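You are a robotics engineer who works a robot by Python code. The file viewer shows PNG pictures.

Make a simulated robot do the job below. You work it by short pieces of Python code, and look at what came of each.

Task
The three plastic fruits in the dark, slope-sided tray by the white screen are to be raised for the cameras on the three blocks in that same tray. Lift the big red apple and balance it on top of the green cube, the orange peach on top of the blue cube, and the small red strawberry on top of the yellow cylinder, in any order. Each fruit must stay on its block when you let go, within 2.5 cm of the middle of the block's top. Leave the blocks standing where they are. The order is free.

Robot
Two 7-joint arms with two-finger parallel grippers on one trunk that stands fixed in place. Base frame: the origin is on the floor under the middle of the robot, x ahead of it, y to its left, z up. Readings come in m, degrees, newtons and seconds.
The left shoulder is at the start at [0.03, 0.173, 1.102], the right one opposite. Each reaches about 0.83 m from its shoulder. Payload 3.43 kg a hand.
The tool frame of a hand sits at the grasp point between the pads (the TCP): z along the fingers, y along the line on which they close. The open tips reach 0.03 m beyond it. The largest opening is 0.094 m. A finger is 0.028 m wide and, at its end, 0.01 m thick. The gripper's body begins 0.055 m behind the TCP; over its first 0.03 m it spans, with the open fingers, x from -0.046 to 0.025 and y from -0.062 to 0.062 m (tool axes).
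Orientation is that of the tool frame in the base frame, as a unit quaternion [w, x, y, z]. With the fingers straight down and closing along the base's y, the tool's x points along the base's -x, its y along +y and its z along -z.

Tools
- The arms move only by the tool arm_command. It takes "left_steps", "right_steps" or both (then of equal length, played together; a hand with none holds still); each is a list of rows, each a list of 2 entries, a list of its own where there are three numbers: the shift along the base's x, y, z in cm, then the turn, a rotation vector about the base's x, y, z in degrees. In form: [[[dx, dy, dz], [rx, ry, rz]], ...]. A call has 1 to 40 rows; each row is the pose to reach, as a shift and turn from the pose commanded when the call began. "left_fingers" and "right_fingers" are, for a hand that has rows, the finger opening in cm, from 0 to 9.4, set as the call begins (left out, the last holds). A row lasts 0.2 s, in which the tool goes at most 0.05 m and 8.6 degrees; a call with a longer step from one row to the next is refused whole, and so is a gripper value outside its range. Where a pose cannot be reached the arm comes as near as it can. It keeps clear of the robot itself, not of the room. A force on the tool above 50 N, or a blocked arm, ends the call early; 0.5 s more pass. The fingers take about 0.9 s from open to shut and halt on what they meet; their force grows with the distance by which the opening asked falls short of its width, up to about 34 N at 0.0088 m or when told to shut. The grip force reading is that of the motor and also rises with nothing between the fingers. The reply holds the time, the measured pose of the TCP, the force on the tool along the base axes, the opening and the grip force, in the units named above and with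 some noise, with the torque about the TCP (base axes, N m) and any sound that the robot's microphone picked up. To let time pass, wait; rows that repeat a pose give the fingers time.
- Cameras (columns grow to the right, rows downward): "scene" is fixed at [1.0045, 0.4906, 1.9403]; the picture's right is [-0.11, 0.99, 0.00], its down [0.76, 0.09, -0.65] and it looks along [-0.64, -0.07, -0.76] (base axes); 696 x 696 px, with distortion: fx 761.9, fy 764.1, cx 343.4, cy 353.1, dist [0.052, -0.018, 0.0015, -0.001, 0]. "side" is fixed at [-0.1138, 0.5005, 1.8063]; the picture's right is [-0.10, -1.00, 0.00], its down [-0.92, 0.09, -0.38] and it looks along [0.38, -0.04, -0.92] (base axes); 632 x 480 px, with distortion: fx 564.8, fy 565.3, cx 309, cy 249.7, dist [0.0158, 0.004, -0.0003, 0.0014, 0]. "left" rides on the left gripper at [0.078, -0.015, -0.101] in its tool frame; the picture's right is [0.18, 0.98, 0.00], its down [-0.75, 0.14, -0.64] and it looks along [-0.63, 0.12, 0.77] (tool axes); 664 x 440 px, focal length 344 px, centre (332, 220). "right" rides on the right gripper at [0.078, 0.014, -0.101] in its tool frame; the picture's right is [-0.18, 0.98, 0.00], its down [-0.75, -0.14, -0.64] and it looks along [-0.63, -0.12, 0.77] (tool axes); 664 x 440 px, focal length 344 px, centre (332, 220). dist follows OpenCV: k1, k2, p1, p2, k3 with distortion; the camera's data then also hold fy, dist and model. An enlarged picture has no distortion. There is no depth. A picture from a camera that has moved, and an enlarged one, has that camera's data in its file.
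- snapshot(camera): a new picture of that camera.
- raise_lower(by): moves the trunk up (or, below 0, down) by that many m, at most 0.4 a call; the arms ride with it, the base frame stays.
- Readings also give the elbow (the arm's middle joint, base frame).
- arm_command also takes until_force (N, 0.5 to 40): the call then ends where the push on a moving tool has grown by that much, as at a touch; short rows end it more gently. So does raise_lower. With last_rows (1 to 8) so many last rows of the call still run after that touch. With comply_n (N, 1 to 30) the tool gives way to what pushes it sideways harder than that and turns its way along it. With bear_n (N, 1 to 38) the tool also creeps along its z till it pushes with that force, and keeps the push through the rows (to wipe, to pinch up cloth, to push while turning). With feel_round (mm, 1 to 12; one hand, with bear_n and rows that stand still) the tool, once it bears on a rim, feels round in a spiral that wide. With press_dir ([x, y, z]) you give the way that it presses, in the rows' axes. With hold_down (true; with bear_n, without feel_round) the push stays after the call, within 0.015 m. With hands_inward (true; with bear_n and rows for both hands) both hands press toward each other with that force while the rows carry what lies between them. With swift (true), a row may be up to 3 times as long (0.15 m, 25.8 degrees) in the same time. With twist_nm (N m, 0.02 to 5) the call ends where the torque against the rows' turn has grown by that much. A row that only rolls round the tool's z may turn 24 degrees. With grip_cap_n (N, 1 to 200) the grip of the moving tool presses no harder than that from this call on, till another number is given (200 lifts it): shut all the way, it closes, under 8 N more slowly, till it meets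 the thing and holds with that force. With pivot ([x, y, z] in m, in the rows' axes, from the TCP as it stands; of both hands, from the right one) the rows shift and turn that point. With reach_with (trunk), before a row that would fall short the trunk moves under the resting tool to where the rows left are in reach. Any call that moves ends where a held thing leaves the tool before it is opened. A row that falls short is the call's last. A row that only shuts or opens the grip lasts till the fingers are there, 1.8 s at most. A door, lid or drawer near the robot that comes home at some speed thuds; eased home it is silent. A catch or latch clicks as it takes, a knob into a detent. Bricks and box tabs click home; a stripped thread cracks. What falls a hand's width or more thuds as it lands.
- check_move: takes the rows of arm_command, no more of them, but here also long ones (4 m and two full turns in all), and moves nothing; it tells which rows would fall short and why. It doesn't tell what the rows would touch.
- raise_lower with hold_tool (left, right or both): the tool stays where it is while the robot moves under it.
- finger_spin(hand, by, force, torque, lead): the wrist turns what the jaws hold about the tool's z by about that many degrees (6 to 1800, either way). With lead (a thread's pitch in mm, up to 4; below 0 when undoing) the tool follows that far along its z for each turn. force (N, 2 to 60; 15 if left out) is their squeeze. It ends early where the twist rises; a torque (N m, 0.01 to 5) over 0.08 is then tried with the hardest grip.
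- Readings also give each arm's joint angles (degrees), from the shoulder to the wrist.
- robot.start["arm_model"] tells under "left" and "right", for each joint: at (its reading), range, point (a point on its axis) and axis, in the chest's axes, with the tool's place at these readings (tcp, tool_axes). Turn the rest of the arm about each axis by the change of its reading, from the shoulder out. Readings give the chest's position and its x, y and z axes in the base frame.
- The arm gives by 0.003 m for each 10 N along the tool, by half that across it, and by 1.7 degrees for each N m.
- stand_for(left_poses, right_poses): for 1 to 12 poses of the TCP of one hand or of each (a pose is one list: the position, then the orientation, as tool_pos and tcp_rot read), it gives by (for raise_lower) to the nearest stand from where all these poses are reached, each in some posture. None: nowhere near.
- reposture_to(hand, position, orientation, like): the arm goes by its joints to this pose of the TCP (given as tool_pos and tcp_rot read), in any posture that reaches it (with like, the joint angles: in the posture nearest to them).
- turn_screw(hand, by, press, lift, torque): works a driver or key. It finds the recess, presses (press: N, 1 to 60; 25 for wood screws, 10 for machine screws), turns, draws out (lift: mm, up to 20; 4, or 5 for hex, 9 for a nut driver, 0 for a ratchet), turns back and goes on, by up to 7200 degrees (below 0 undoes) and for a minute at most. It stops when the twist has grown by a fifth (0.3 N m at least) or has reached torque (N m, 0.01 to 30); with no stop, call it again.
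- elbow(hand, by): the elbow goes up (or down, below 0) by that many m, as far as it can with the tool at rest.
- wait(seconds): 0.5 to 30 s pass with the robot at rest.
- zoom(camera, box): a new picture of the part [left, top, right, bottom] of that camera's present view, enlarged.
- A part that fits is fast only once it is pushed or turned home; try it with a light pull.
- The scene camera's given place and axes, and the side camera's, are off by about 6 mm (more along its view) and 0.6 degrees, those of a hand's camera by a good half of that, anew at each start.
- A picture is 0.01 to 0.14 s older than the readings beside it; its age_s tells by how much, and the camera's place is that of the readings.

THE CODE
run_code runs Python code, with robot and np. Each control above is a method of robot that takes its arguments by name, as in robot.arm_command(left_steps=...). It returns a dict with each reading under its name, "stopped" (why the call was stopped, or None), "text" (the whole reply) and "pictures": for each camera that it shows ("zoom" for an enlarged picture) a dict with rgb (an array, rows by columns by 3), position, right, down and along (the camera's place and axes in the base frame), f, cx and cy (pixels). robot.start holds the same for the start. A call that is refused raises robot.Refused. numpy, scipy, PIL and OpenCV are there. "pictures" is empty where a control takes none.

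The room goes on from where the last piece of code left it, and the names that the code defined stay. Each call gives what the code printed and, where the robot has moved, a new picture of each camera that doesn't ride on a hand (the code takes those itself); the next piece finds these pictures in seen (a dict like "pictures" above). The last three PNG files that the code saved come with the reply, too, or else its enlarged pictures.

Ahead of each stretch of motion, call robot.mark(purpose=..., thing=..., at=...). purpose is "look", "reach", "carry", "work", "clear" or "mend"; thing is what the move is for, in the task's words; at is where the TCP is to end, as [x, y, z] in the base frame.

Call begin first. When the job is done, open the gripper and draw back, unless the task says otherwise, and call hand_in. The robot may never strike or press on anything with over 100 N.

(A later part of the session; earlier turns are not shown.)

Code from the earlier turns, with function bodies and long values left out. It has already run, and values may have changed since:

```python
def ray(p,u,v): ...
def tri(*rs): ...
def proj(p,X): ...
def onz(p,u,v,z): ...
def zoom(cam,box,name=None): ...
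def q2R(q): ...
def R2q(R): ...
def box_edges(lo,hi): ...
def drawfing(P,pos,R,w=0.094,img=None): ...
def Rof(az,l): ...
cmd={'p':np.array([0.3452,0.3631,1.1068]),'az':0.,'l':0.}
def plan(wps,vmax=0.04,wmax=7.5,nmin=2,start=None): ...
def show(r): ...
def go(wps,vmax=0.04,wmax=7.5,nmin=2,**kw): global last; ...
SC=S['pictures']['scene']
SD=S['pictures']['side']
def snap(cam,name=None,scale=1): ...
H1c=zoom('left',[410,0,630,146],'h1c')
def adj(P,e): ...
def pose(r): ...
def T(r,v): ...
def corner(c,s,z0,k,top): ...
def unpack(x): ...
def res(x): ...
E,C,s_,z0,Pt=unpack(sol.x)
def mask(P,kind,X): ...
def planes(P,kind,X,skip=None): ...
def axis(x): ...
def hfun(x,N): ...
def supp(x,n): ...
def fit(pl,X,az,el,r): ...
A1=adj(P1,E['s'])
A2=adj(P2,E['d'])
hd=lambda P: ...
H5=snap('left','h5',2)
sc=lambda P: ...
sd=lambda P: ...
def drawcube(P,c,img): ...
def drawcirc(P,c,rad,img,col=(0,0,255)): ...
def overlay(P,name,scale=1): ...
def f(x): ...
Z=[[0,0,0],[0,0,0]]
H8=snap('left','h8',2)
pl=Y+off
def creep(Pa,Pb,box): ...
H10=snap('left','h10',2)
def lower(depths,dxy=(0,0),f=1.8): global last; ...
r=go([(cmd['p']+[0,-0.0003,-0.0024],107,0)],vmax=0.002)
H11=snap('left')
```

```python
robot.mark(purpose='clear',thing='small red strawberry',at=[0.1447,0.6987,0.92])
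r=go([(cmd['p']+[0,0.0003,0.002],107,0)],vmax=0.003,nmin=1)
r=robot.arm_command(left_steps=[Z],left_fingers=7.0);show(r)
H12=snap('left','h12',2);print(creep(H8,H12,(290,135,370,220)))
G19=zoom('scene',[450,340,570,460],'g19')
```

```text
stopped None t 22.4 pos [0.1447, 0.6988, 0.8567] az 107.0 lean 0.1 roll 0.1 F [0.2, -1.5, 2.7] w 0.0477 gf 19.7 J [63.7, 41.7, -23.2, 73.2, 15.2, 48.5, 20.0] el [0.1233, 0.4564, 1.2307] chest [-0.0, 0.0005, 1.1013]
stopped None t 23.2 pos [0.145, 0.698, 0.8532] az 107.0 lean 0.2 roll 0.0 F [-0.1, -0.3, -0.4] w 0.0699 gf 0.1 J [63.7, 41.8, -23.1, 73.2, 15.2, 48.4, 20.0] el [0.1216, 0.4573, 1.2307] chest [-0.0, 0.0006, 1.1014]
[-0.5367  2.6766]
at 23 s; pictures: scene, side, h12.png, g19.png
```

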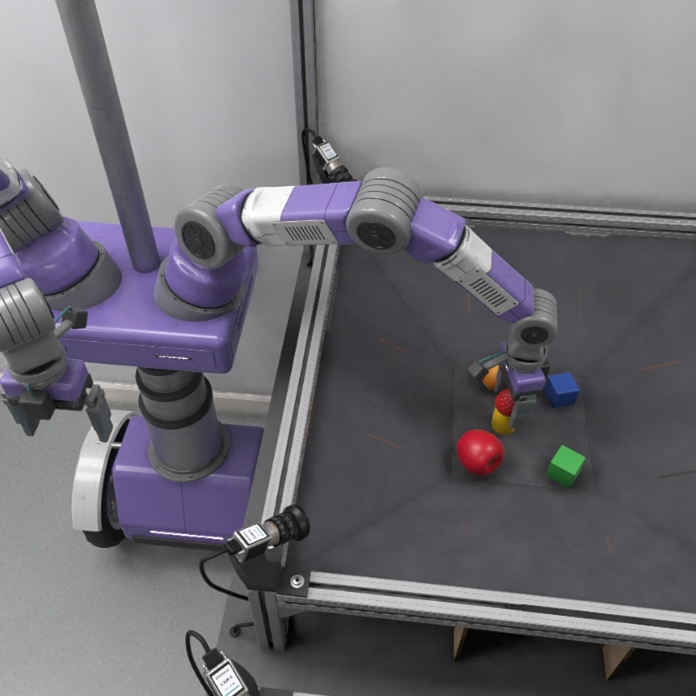

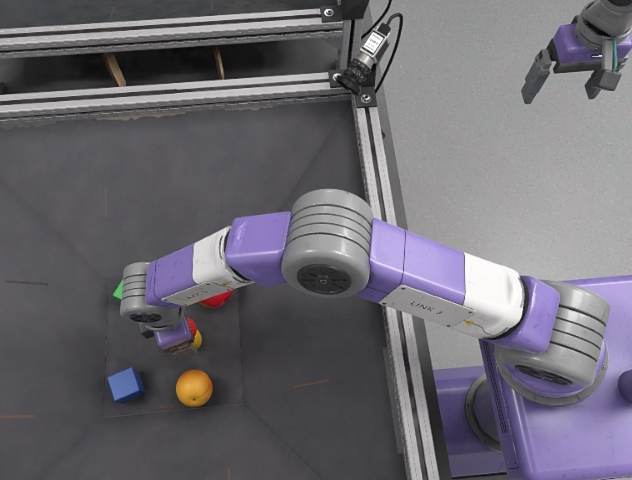

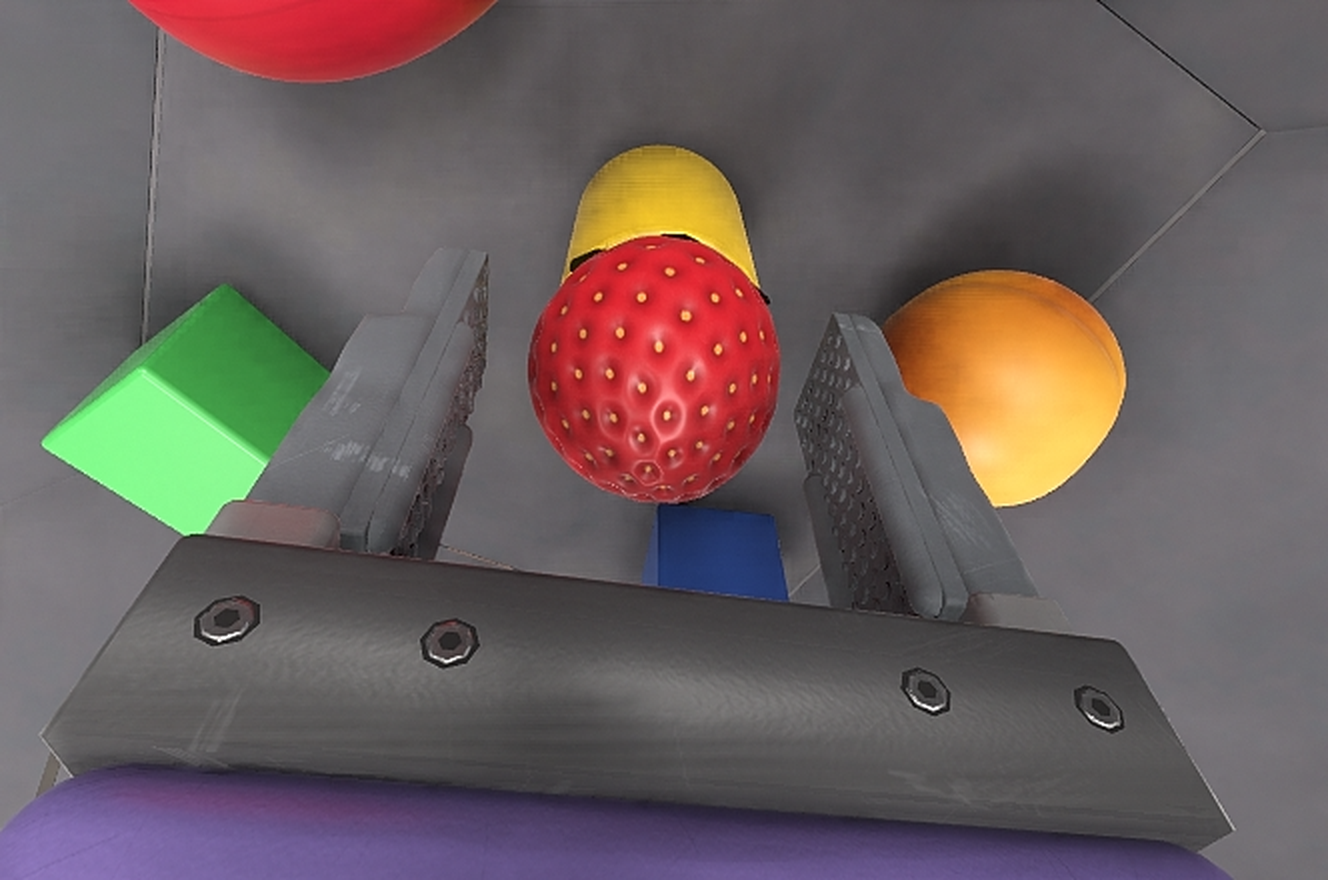

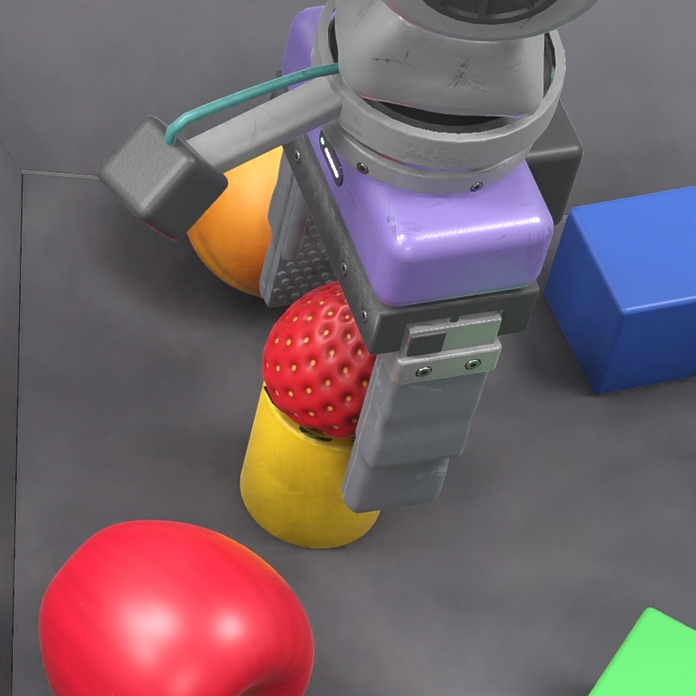

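```python
cmd['p']=np.array(r['left_tool_pos'])
Rg=Rof(35,12);cp=np.array([0.052,0.6845,0.8015]);gp=cp-0.006*Rg[:,2];pre=gp-0.07*Rg[:,2];print(gp,pre)
wps=[(cmd['p']+[0,0,0.062],107,0),(np.array([0.11,0.69,0.936]),85,4),(np.array([0.055,0.677,0.916]),50,10),(pre,35,12)]
print(robot.check_move(left_steps=plan(wps+[(gp,35,12),(np.array([0.068,0.803,0.87]),70,12),(np.array([0.068,0.803,0.85]),70,12)])[0])['text'])
robot.mark(purpose='reach',thing='orange peach',at=list(map(float,gp)))
r=go(wps,vmax=0.025,left_fingers=8.0)
H13=snap('left','h13',2);G20=zoom('scene',[440,340,610,510],'g20');G21=zoom('side',[85,285,255,415],'g21')
```

```text
[0.051  0.6838 0.8074] [0.0391 0.6754 0.8758]
every row is in reach
stopped None t 26.8 pos [0.0392, 0.6764, 0.877] az 34.9 lean 12.0 roll -0.2 F [1.2, 0.2, -0.2] w 0.08 gf 0.1 J [94.2, 28.7, 1.1, 92.7, 19.7, 33.9, -74.3] el [0.0159, 0.4389, 1.2877] chest [-0.0001, 0.0007, 1.1014]
at 27 s; pictures: scene, side, h13.png, g20.png, g21.png
```

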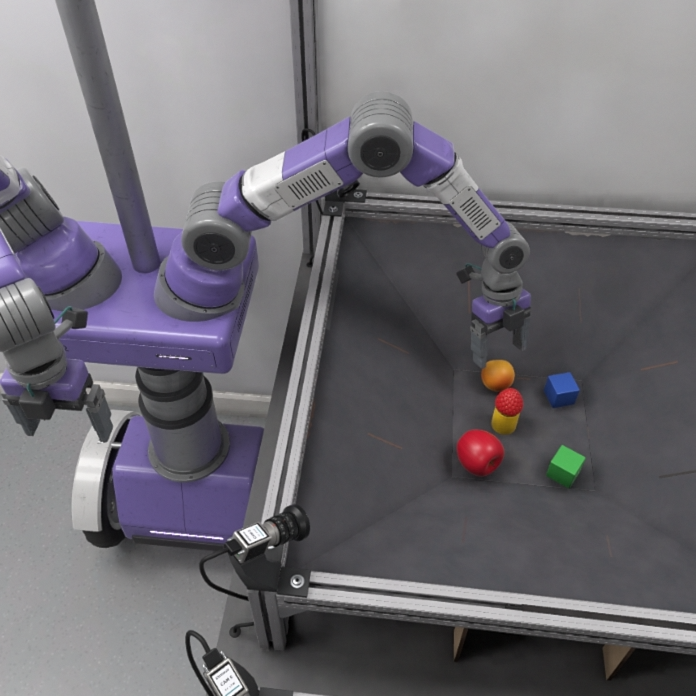

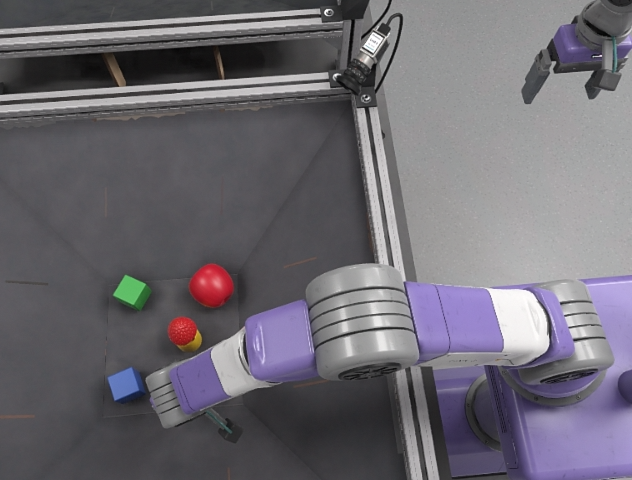

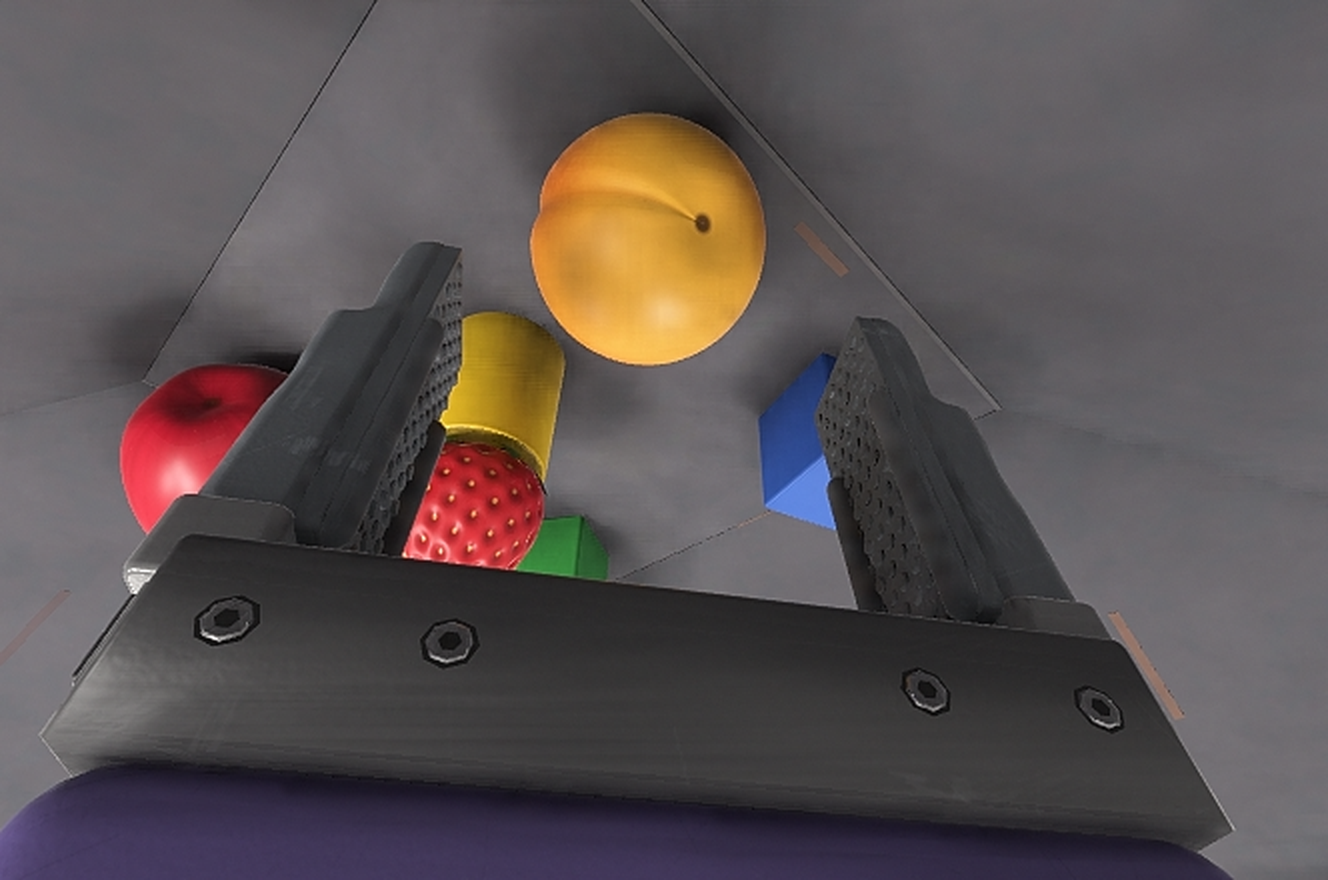

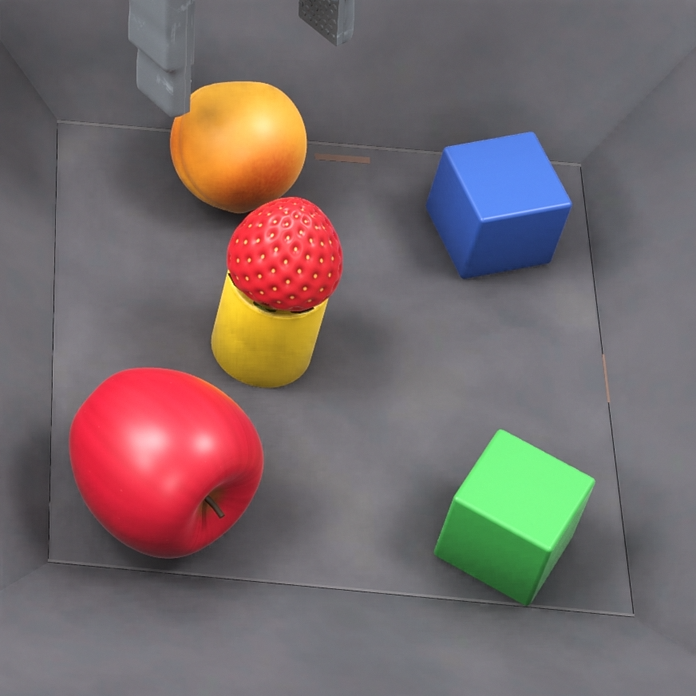

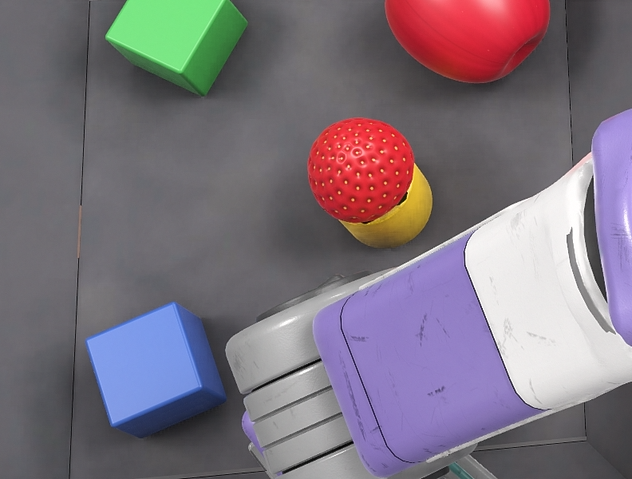

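```python
X=np.array([0.052,0.685,0.80])
PE=fit(np.vstack([planes(P,'or',X) for P in(A1,A2,hd(H1c),hd(H5))]+[planes(hd(H13),'or',X)]*(1 if np.ptp(mask(hd(H13),'or',X)[:,0])<125 else 0)),X,190,25,0.03)
y=Rg[:,1];print(supp(PE,y),supp(PE,-y))
o,d=ray(hd(H13),324,119.5);print('hand ray',o+d*((PE[:3]-o)@d))
B=np.mean([onz(sc(G20),*uv,z0+s_) for uv in((444,147),(533,131),(571,203),(480,220))],0)
B2=np.mean([onz(sd(G21),*uv,z0+s_) for uv in((86,339),(174,301),(202,388),(112,426))],0);print(B,B2)
# slope: tape marks on the slopes
print(tri(ray(sc(SC),469,281),ray(sd(SD),229,478)),tri(ray(sc(SC),379,339),ray(sd(SD),328,381)),tri(ray(sc(SC),368,433),ray(sd(SD),317,259)))
```

```text
c [0.0525 0.6843 0.8018] axis [188.3597  38.623 ] coef [ 0.0319 -0.0005 -0.0006 -0.0004] rms 0.00047 bottom [0.0527 0.6843 0.77  ] top [0.0537 0.6844 0.834 ]
[0.0337 0.7105 0.8022] [0.0706 0.6582 0.8019]
hand ray [0.0515 0.6832 0.8007]
[0.0682 0.8042 0.8142] [0.0685 0.8043 0.8142]
(array([-0.1006,  0.6173,  0.8965]), [np.float64(0.0002518816397454048), np.float64(0.0002518816397453013)]) (array([0.034 , 0.4526, 0.8561]), [np.float64(7.769457993537275e-06), np.float64(7.769457993748252e-06)]) (array([0.2518, 0.4503, 0.8568]), [np.float64(0.0005362083468248446), np.float64(0.0005362083468248377)])
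at 27 s; pictures: none, as the robot has not moved
```

```python
cp=np.array([0.052,0.6838,0.8015]);gp=cp-0.0065*Rg[:,2]
r=go([(gp,35,12)],vmax=0.016)
H14=snap('left','h14',2)
if not r['stopped'] and abs(r['left_ft_force'][2])<3:
    r=robot.arm_command(left_steps=[Z],left_fingers=0,grip_cap_n=22);show(r);r15=r
    H15=snap('left','h15',2);G22=zoom('scene',[440,320,560,440],'g22')
```

```text
stopped None t 28.4 pos [0.0503, 0.6837, 0.8098] az 35.0 lean 12.0 roll -0.1 F [0.5, 0.7, -0.3] w 0.08 gf 0.1 J [93.1, 38.7, 2.0, 88.2, 20.4, 28.2, -74.5] el [0.0183, 0.469, 1.2408] chest [-0.0, 0.0006, 1.1014]
stopped None t 29.8 pos [0.0504, 0.6838, 0.8095] az 35.0 lean 12.0 roll -0.1 F [-0.1, 0.2, -0.4] w 0.0603 gf 19.6 J [93.1, 38.7, 2.0, 88.1, 20.4, 28.1, -74.5] el [0.0183, 0.469, 1.2408] chest [-0.0, 0.0007, 1.1014]
at 30 s; pictures: scene, side, h14.png, h15.png, g22.png
```

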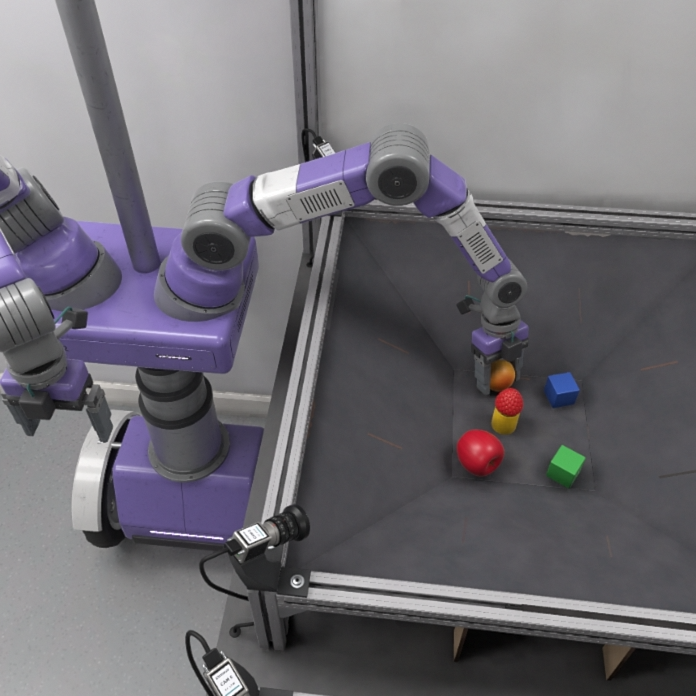

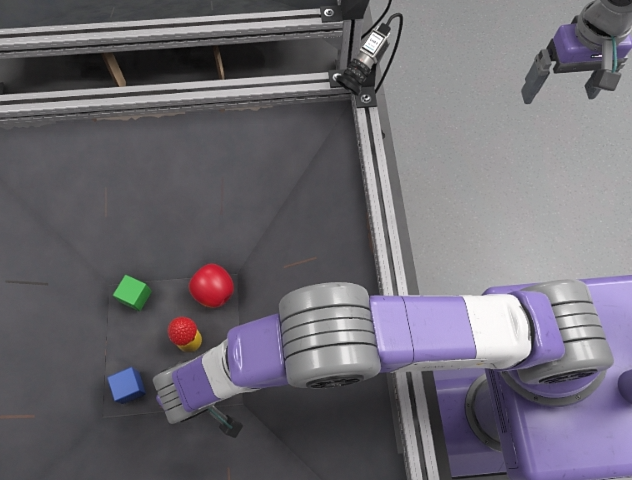

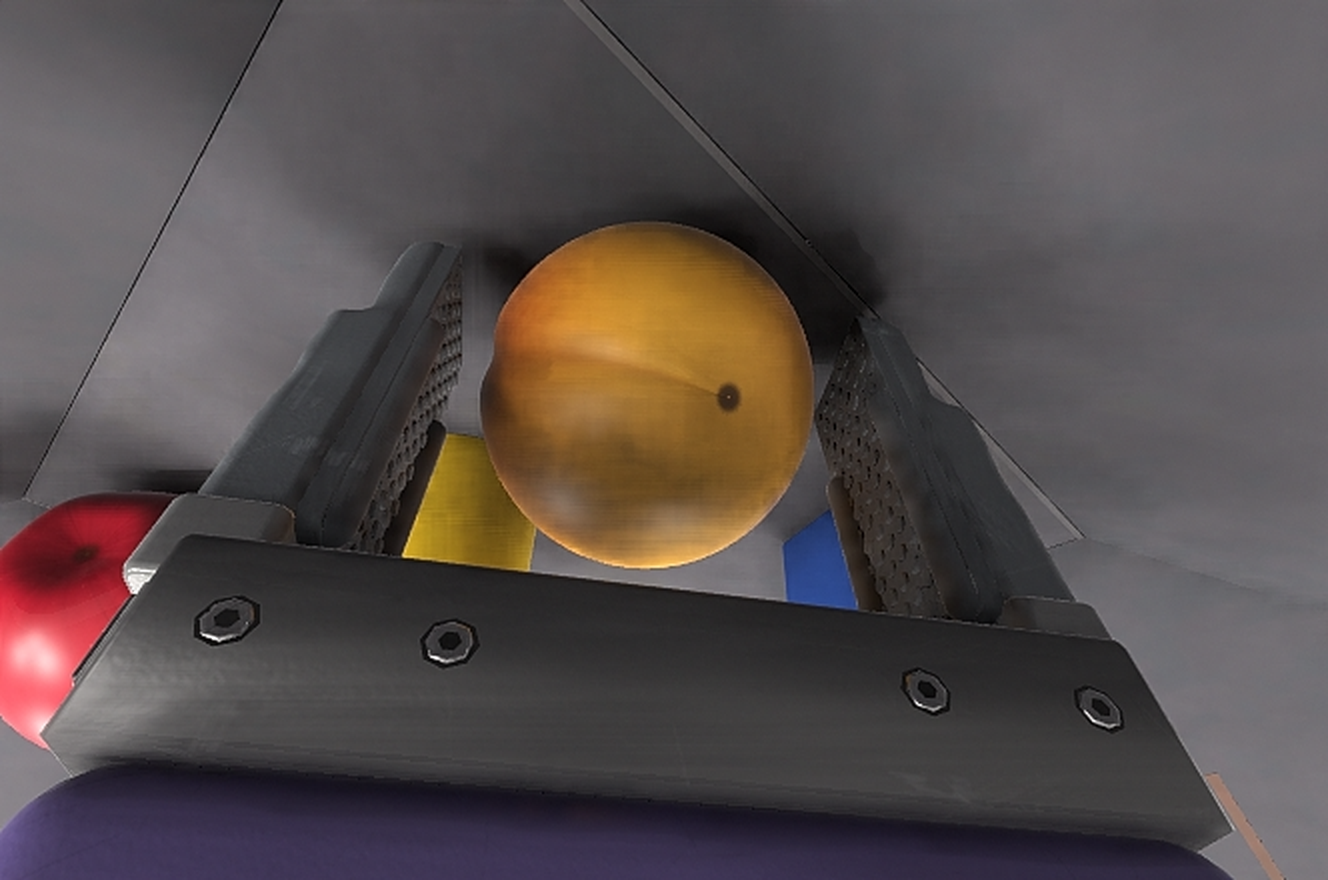

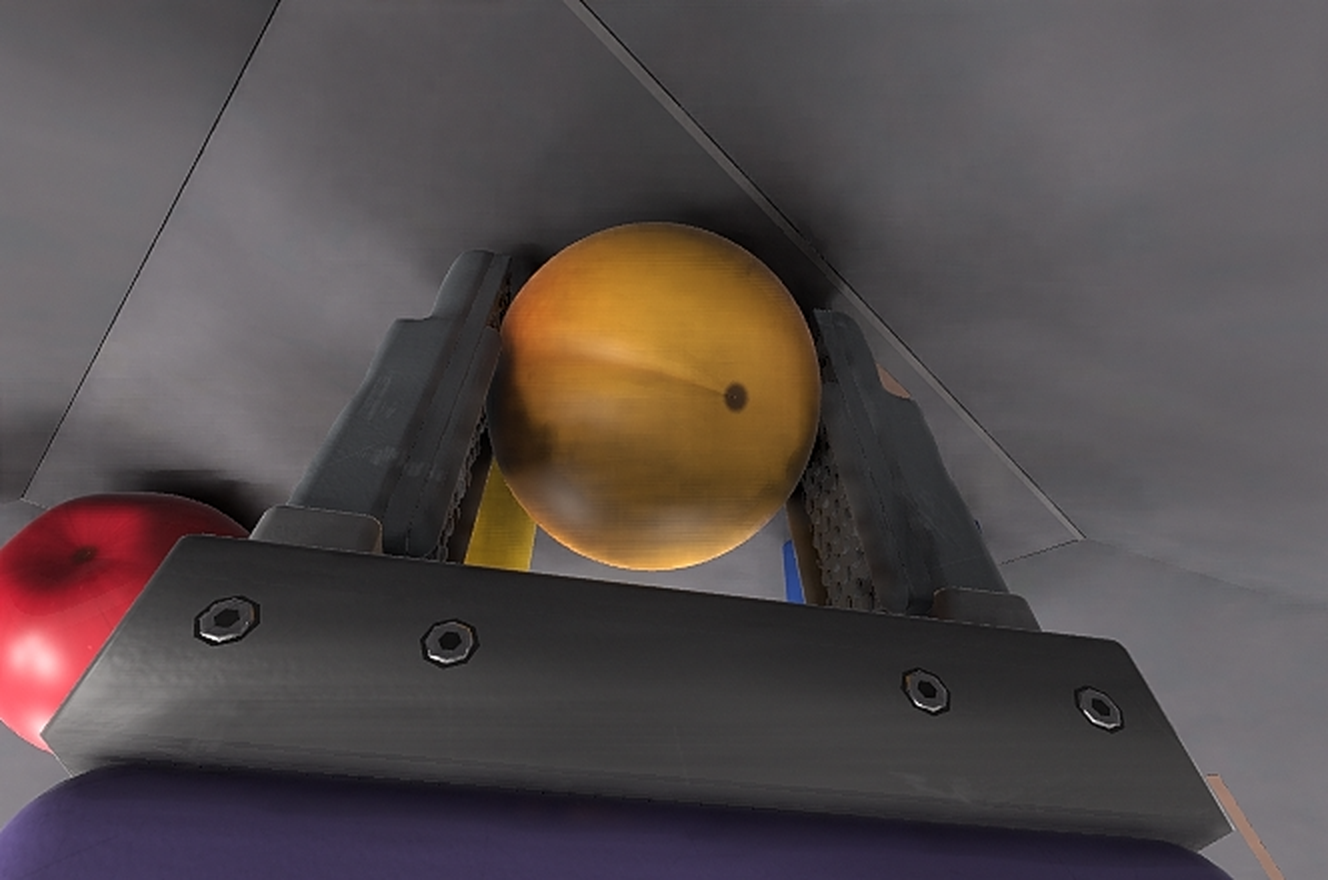

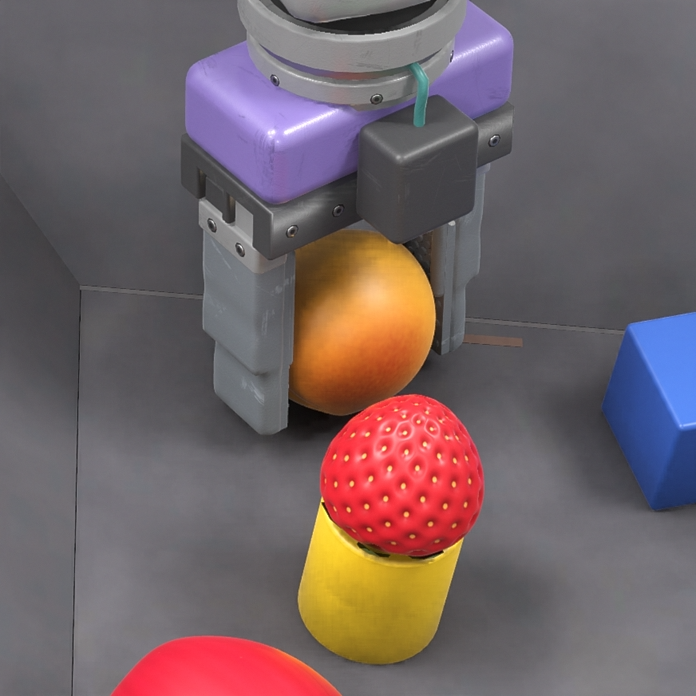

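```python
B=np.array([0.0682,0.8040,z0+s_]);Rp=Rof(65,12)
ct=np.array([-0.0003,-0.0008,0.008])
pl=B-Rp@ct;pl[2]=r15['left_tool_pos'][2]+0.044;print(pl)
robot.mark(purpose='carry',thing='orange peach',at=list(map(float,pl)))
r=go([(cmd['p']+[-0.003,0.004,0.04],38,12),(np.array([0.05,0.735,0.876]),50,12),(pl+[-0.003,-0.013,0.021],63,12),(pl+[0,0,0.007],65,12)],vmax=0.02)
H16=snap('left','h16',2);G23=zoom('scene',[500,315,620,435],'g23');G24=zoom('side',[65,335,185,426],'g24')
```

```text
[0.0666 0.8026 0.8535]
stopped None t 32.5 pos [0.0658, 0.8033, 0.8599] az 65.0 lean 11.9 roll 0.1 F [-0.8, 0.3, -0.3] w 0.0602 gf 19.1 J [82.5, 50.9, -13.7, 49.1, 19.0, 50.7, -32.4] el [0.0561, 0.4902, 1.1741] chest [-0.0, 0.0007, 1.1014]
at 32 s; pictures: scene, side, h16.png, g23.png, g24.png
```

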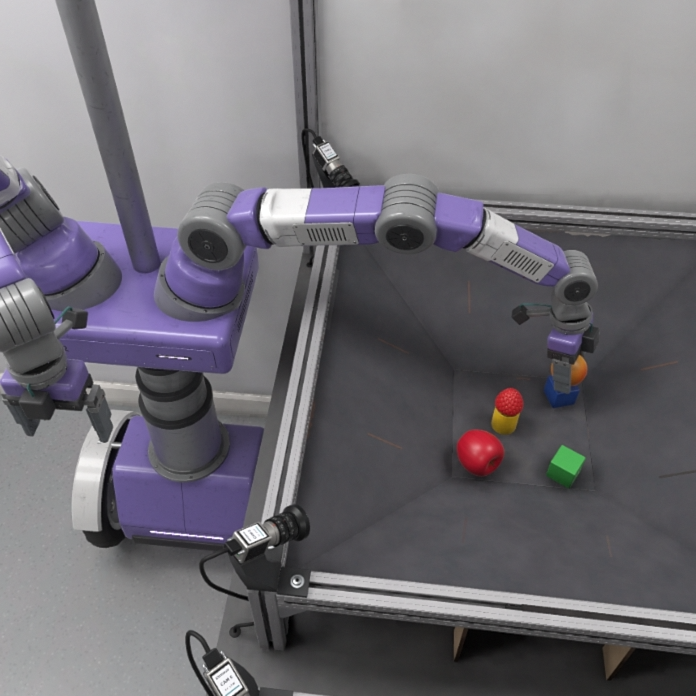

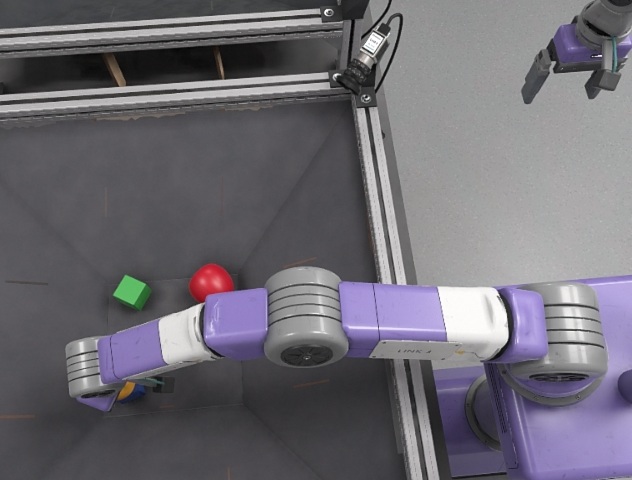

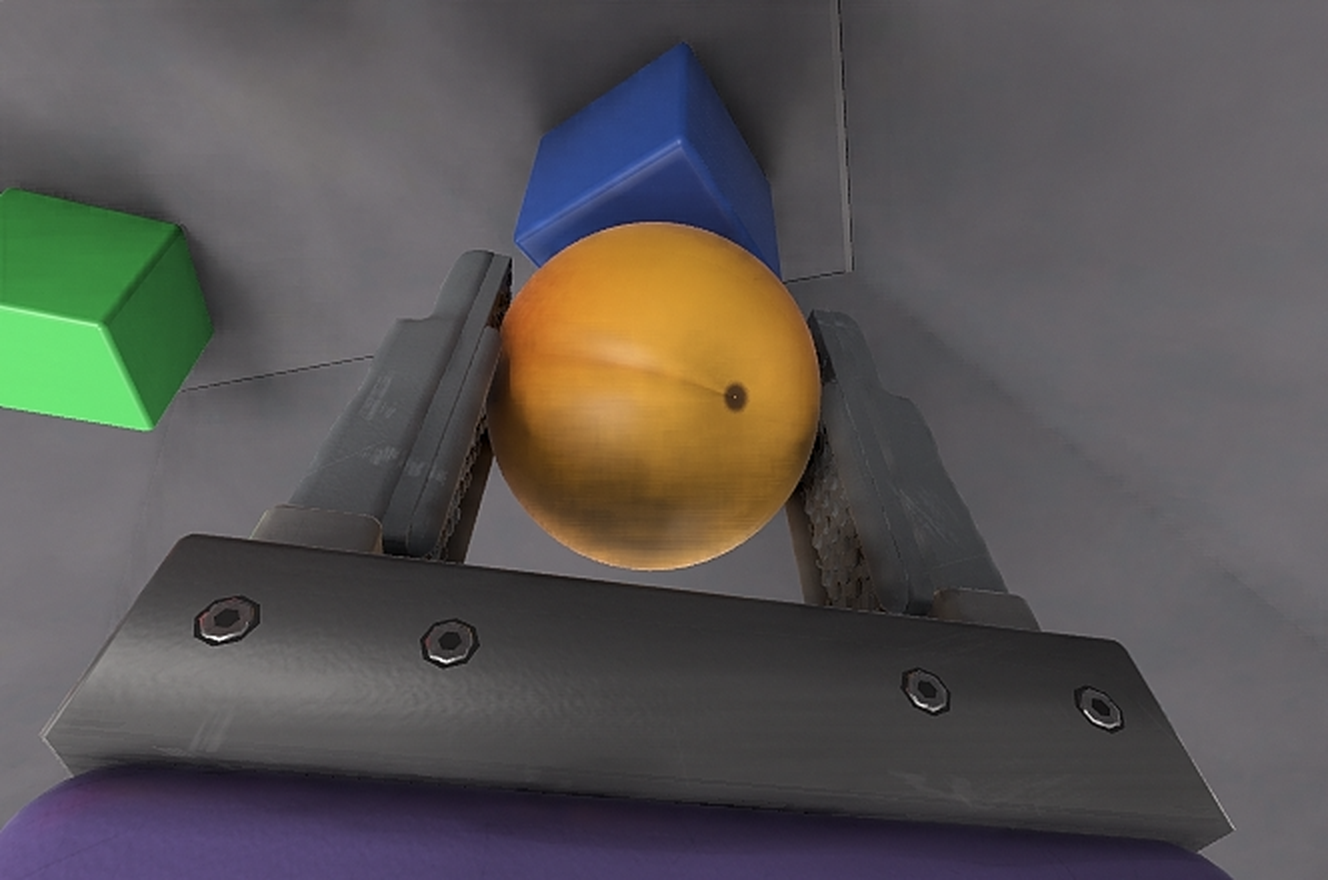

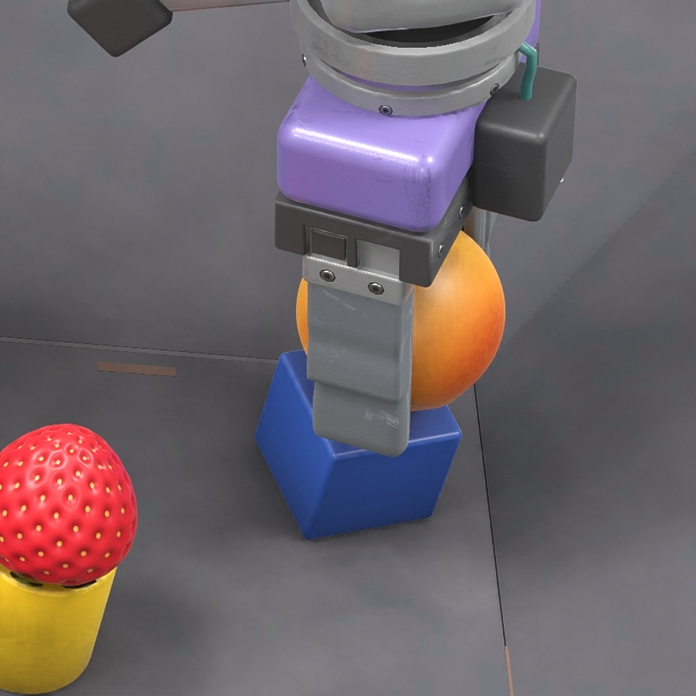

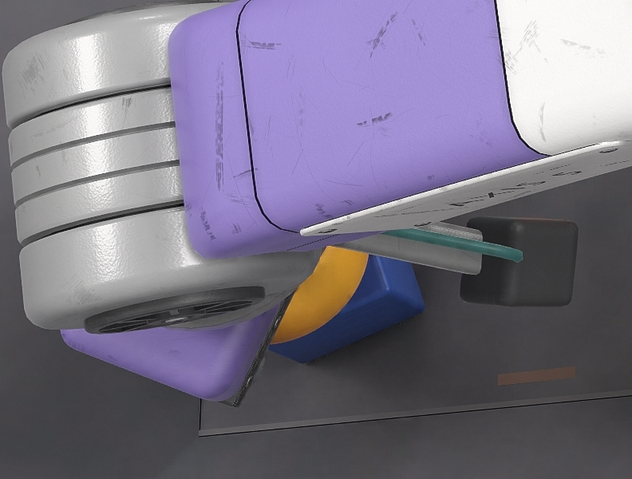

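```python
h=hd(H16);b1=onz(h,340,70,B[2]);b4=onz(h,257.5,119.5,B[2]);e=b4-b1;Bc=(b1+b4)/2+np.array([-e[1],e[0],0])/2
pc,er=tri(ray(h,327,197),ray(sc(G23),401,314));print(Bc,np.linalg.norm(e),pc,er)
dxy=((Bc+B)/2-pc)[:2];print(dxy)
assert np.linalg.norm(dxy)<0.005
r=lower([1.5,3,4,4.7,5.3,5.9,6.5,7.1,7.7,8.3,8.9,9.5,10.1,10.7],dxy,f=1.8)
H17=snap('left','h17',2)
```

```text
[0.0693 0.8032 0.8142] 0.04240340081568869 [0.0669 0.8056 0.8522] [np.float64(0.00043383200604473176), np.float64(0.0004338320060449039)]
[ 0.0018 -0.002 ]
stopped stopped in row 12 (left hand): the force on the tool changed by as much as was asked; the commanded pose now lies on the row's line, as far along as the tool got t 35.4 pos [0.069, 0.8011, 0.8537] az 65.0 lean 11.9 roll 0.1 F [0.7, 0.6, -1.3] w 0.0602 gf 19.5 J [82.2, 51.1, -13.6, 50.0, 19.1, 49.5, -32.4] el [0.0559, 0.4869, 1.1771] chest [-0.0, 0.0007, 1.1014]
at 35 s; pictures: scene, side, h17.png
```

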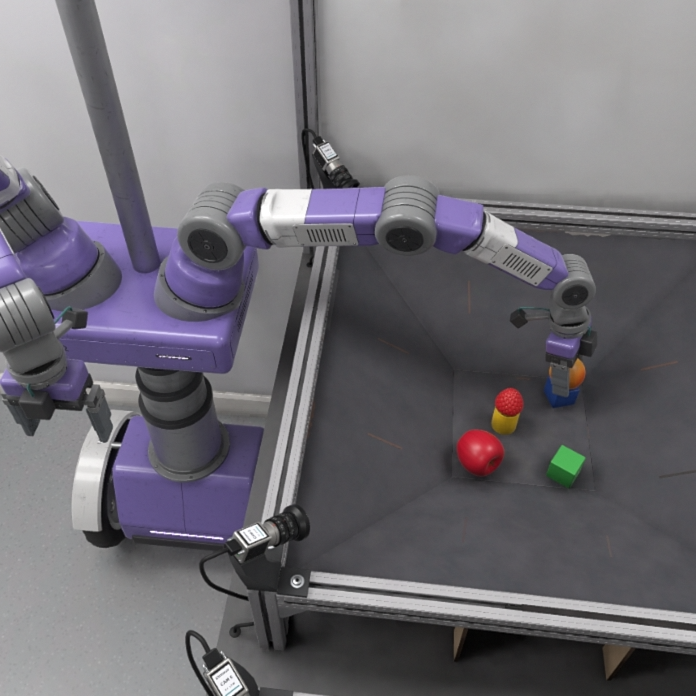

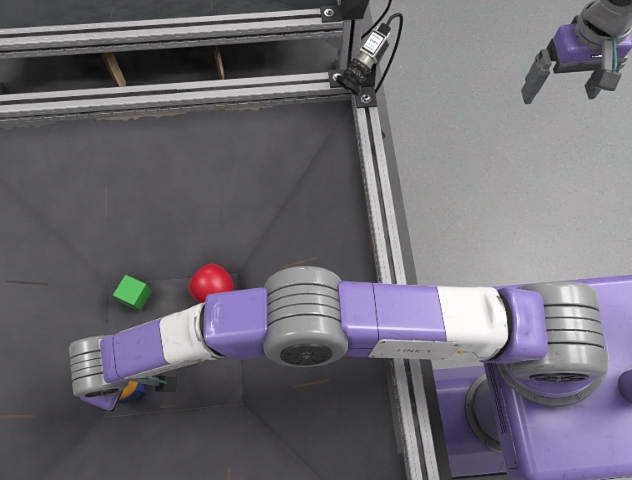

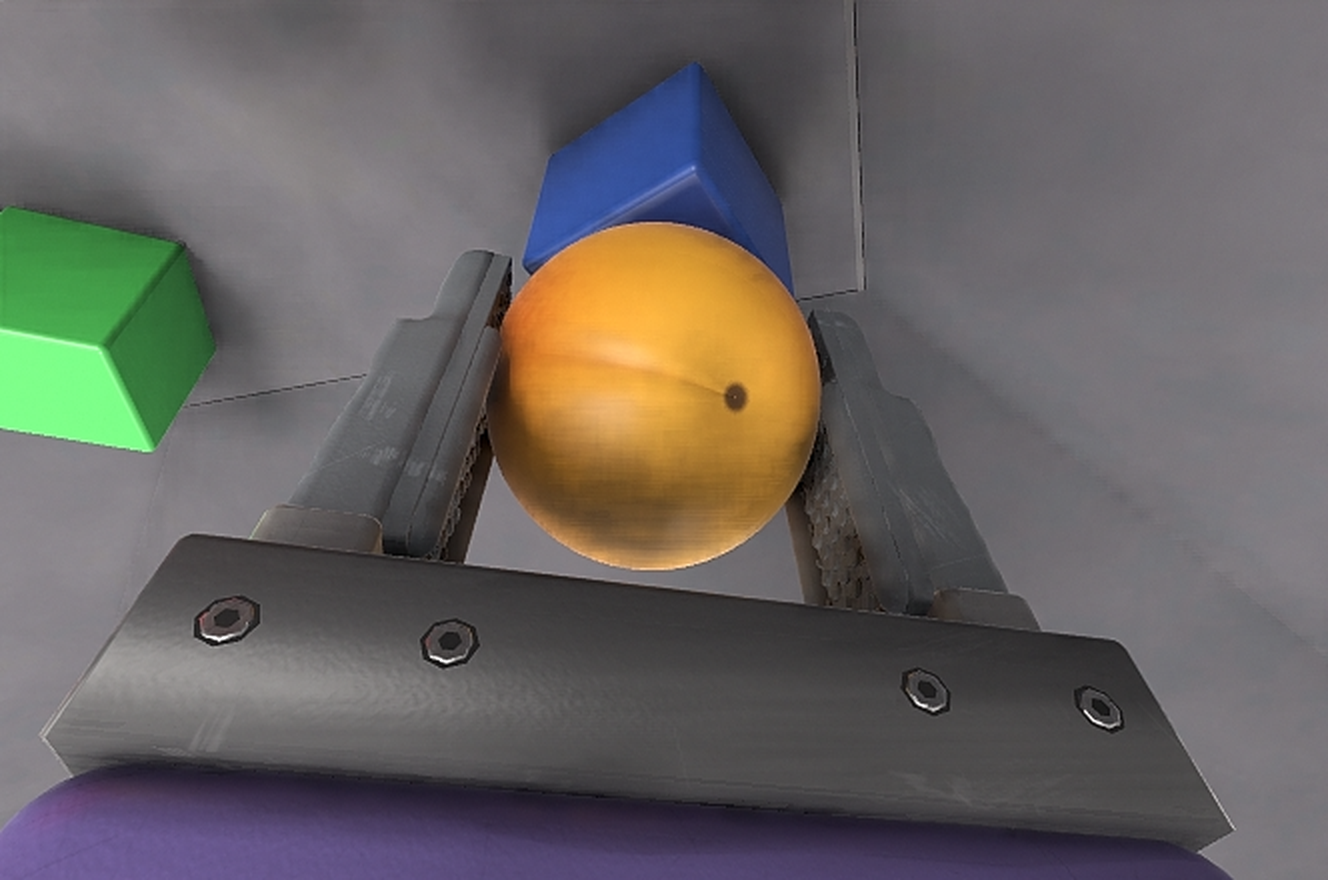

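```python
robot.mark(purpose='clear',thing='orange peach',at=list(map(float,cmd['p']-0.07*Rp[:,2])))
r=robot.arm_command(left_steps=[Z],left_fingers=7.6);show(r)
H18=snap('left','h18',2);G25=zoom('scene',[500,315,620,435],'g25');H19=snap('left','h19',2)
```

```text
stopped None t 35.9 pos [0.069, 0.801, 0.8537] az 65.0 lean 11.9 roll 0.1 F [-0.2, -0.7, -0.7] w 0.0757 gf 0.0 J [82.2, 51.1, -13.6, 50.0, 19.1, 49.5, -32.4] el [0.0559, 0.4869, 1.1771] chest [-0.0, 0.0007, 1.1014]
at 36 s; pictures: scene, side, h18.png, g25.png, h19.png
```

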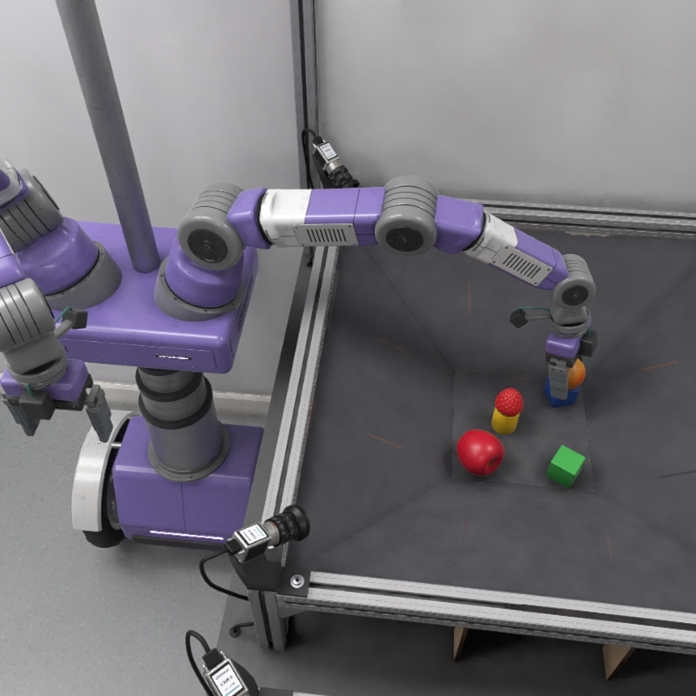

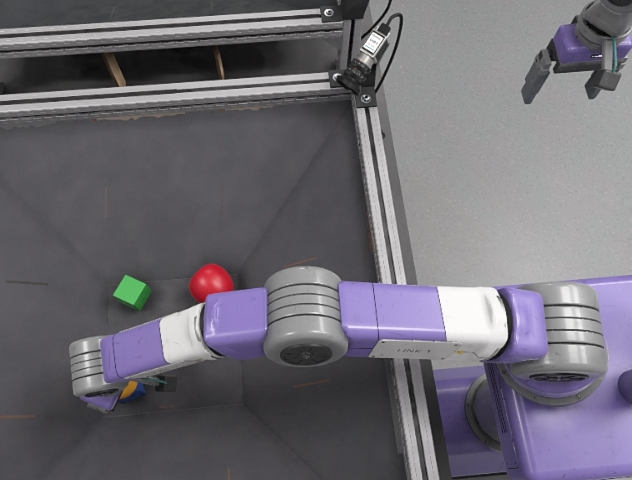

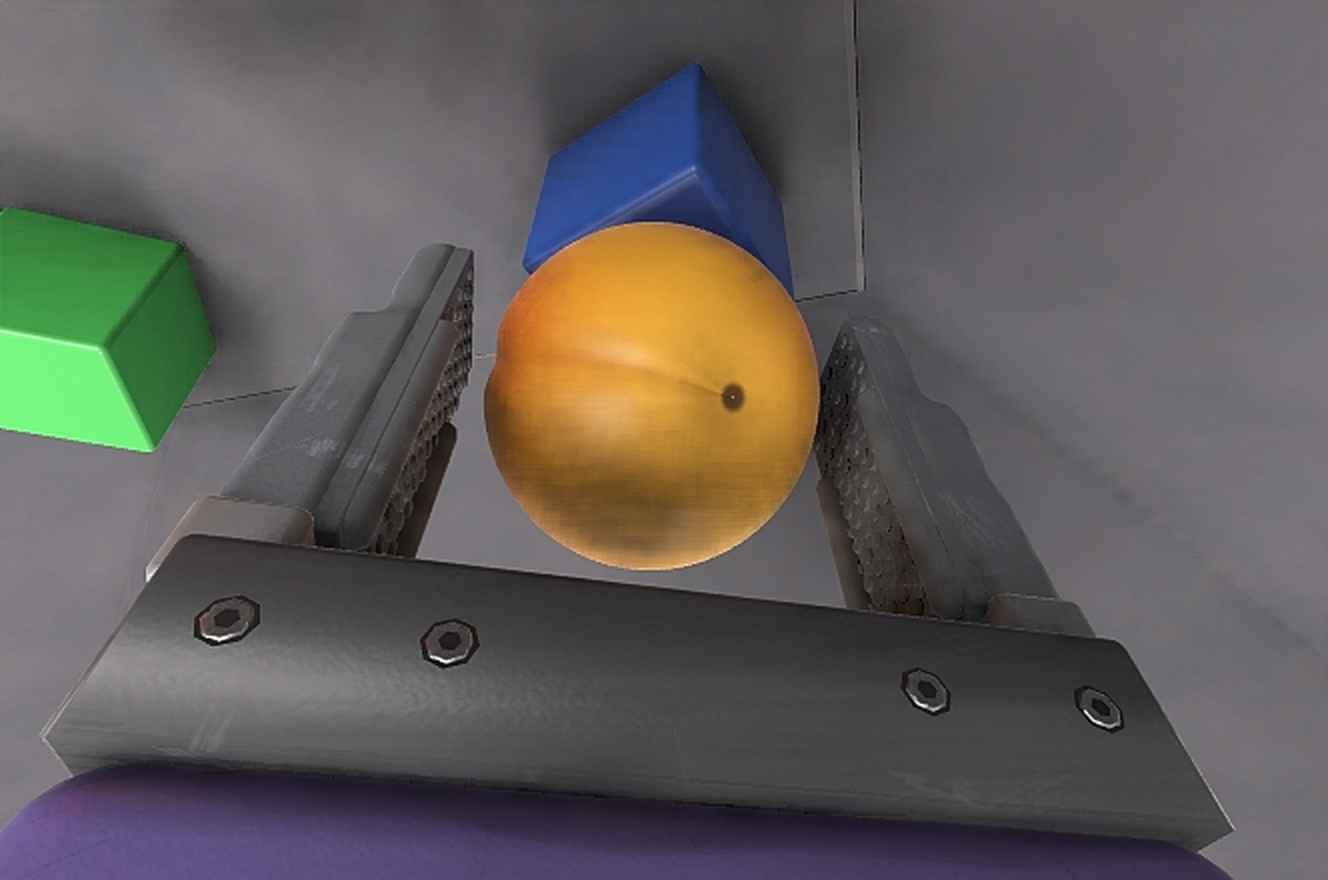

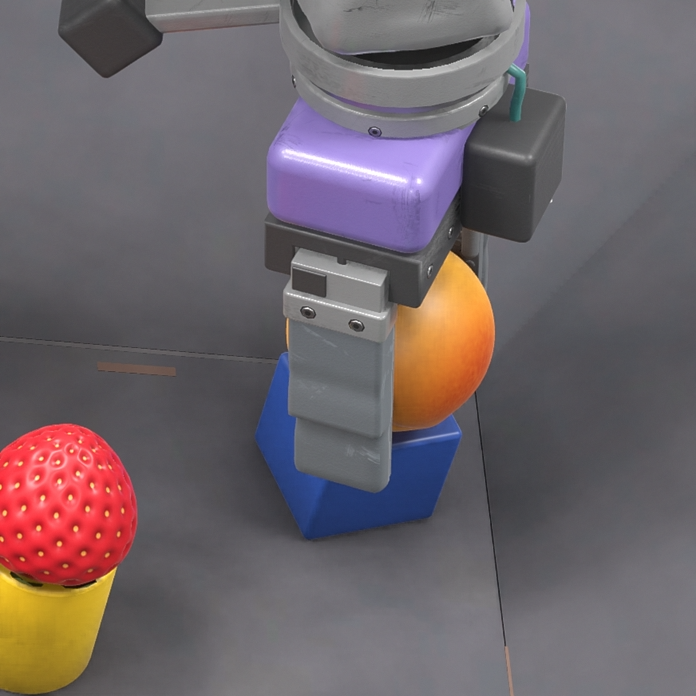

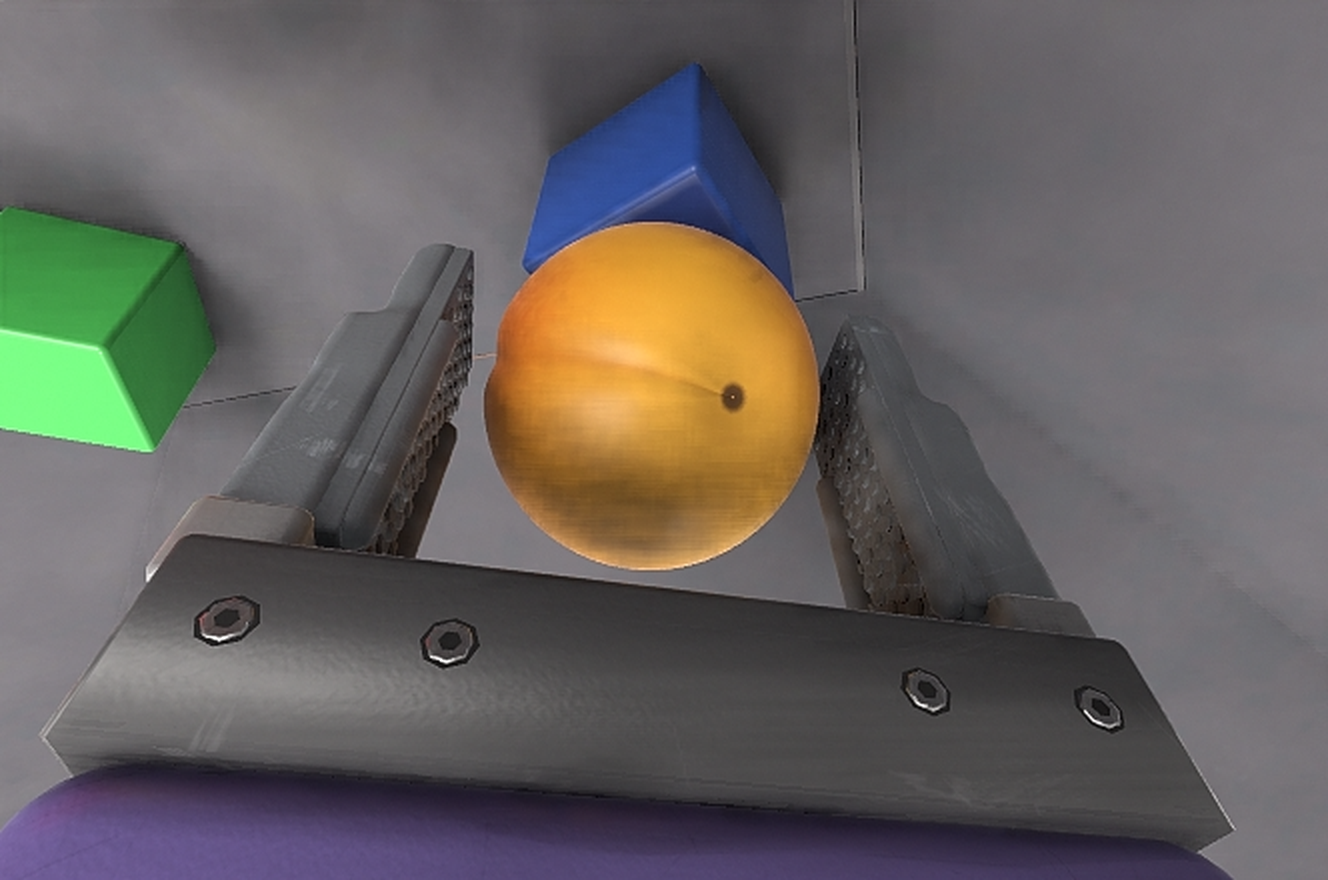

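```python
Rg=Rof(43,18);ca=np.array([0.2375,0.650,0.8072]);ga=ca-0.007*Rg[:,2];pre=ga-0.085*Rg[:,2];print(ga,pre)
wps=[(cmd['p']-0.066*Rp[:,2],65,12),(np.array([0.09,0.755,0.947]),61,13),(np.array([0.19,0.648,0.94]),46,17.5),(pre,43,18)]
print(robot.check_move(left_steps=plan(wps+[(ga,43,18),(np.array([0.24,0.797,0.88]),65,18),(np.array([0.24,0.797,0.855]),65,18)])[0])['text'])
robot.mark(purpose='reach',thing='big red apple',at=list(map(float,ga)))
r=go(wps,vmax=0.028,left_fingers=9.4)
H20=snap('left','h20',2);G26=zoom('scene',[430,330,610,510],'g26');G27=zoom('side',[85,245,255,415],'g27')
```

```text
[0.2359 0.6485 0.8139] [0.2167 0.6306 0.8947]
every row is in reach
stopped None t 39.2 pos [0.2181, 0.6307, 0.8953] az 43.0 lean 18.1 roll 0.3 F [0.2, -0.5, -0.2] w 0.0936 gf 0.1 J [65.3, 23.2, -6.2, 104.3, 13.9, 18.2, -41.6] el [0.0943, 0.4087, 1.3151] chest [-0.0, 0.0006, 1.1014]
at 39 s; pictures: scene, side, h20.png, g26.png, g27.png
```

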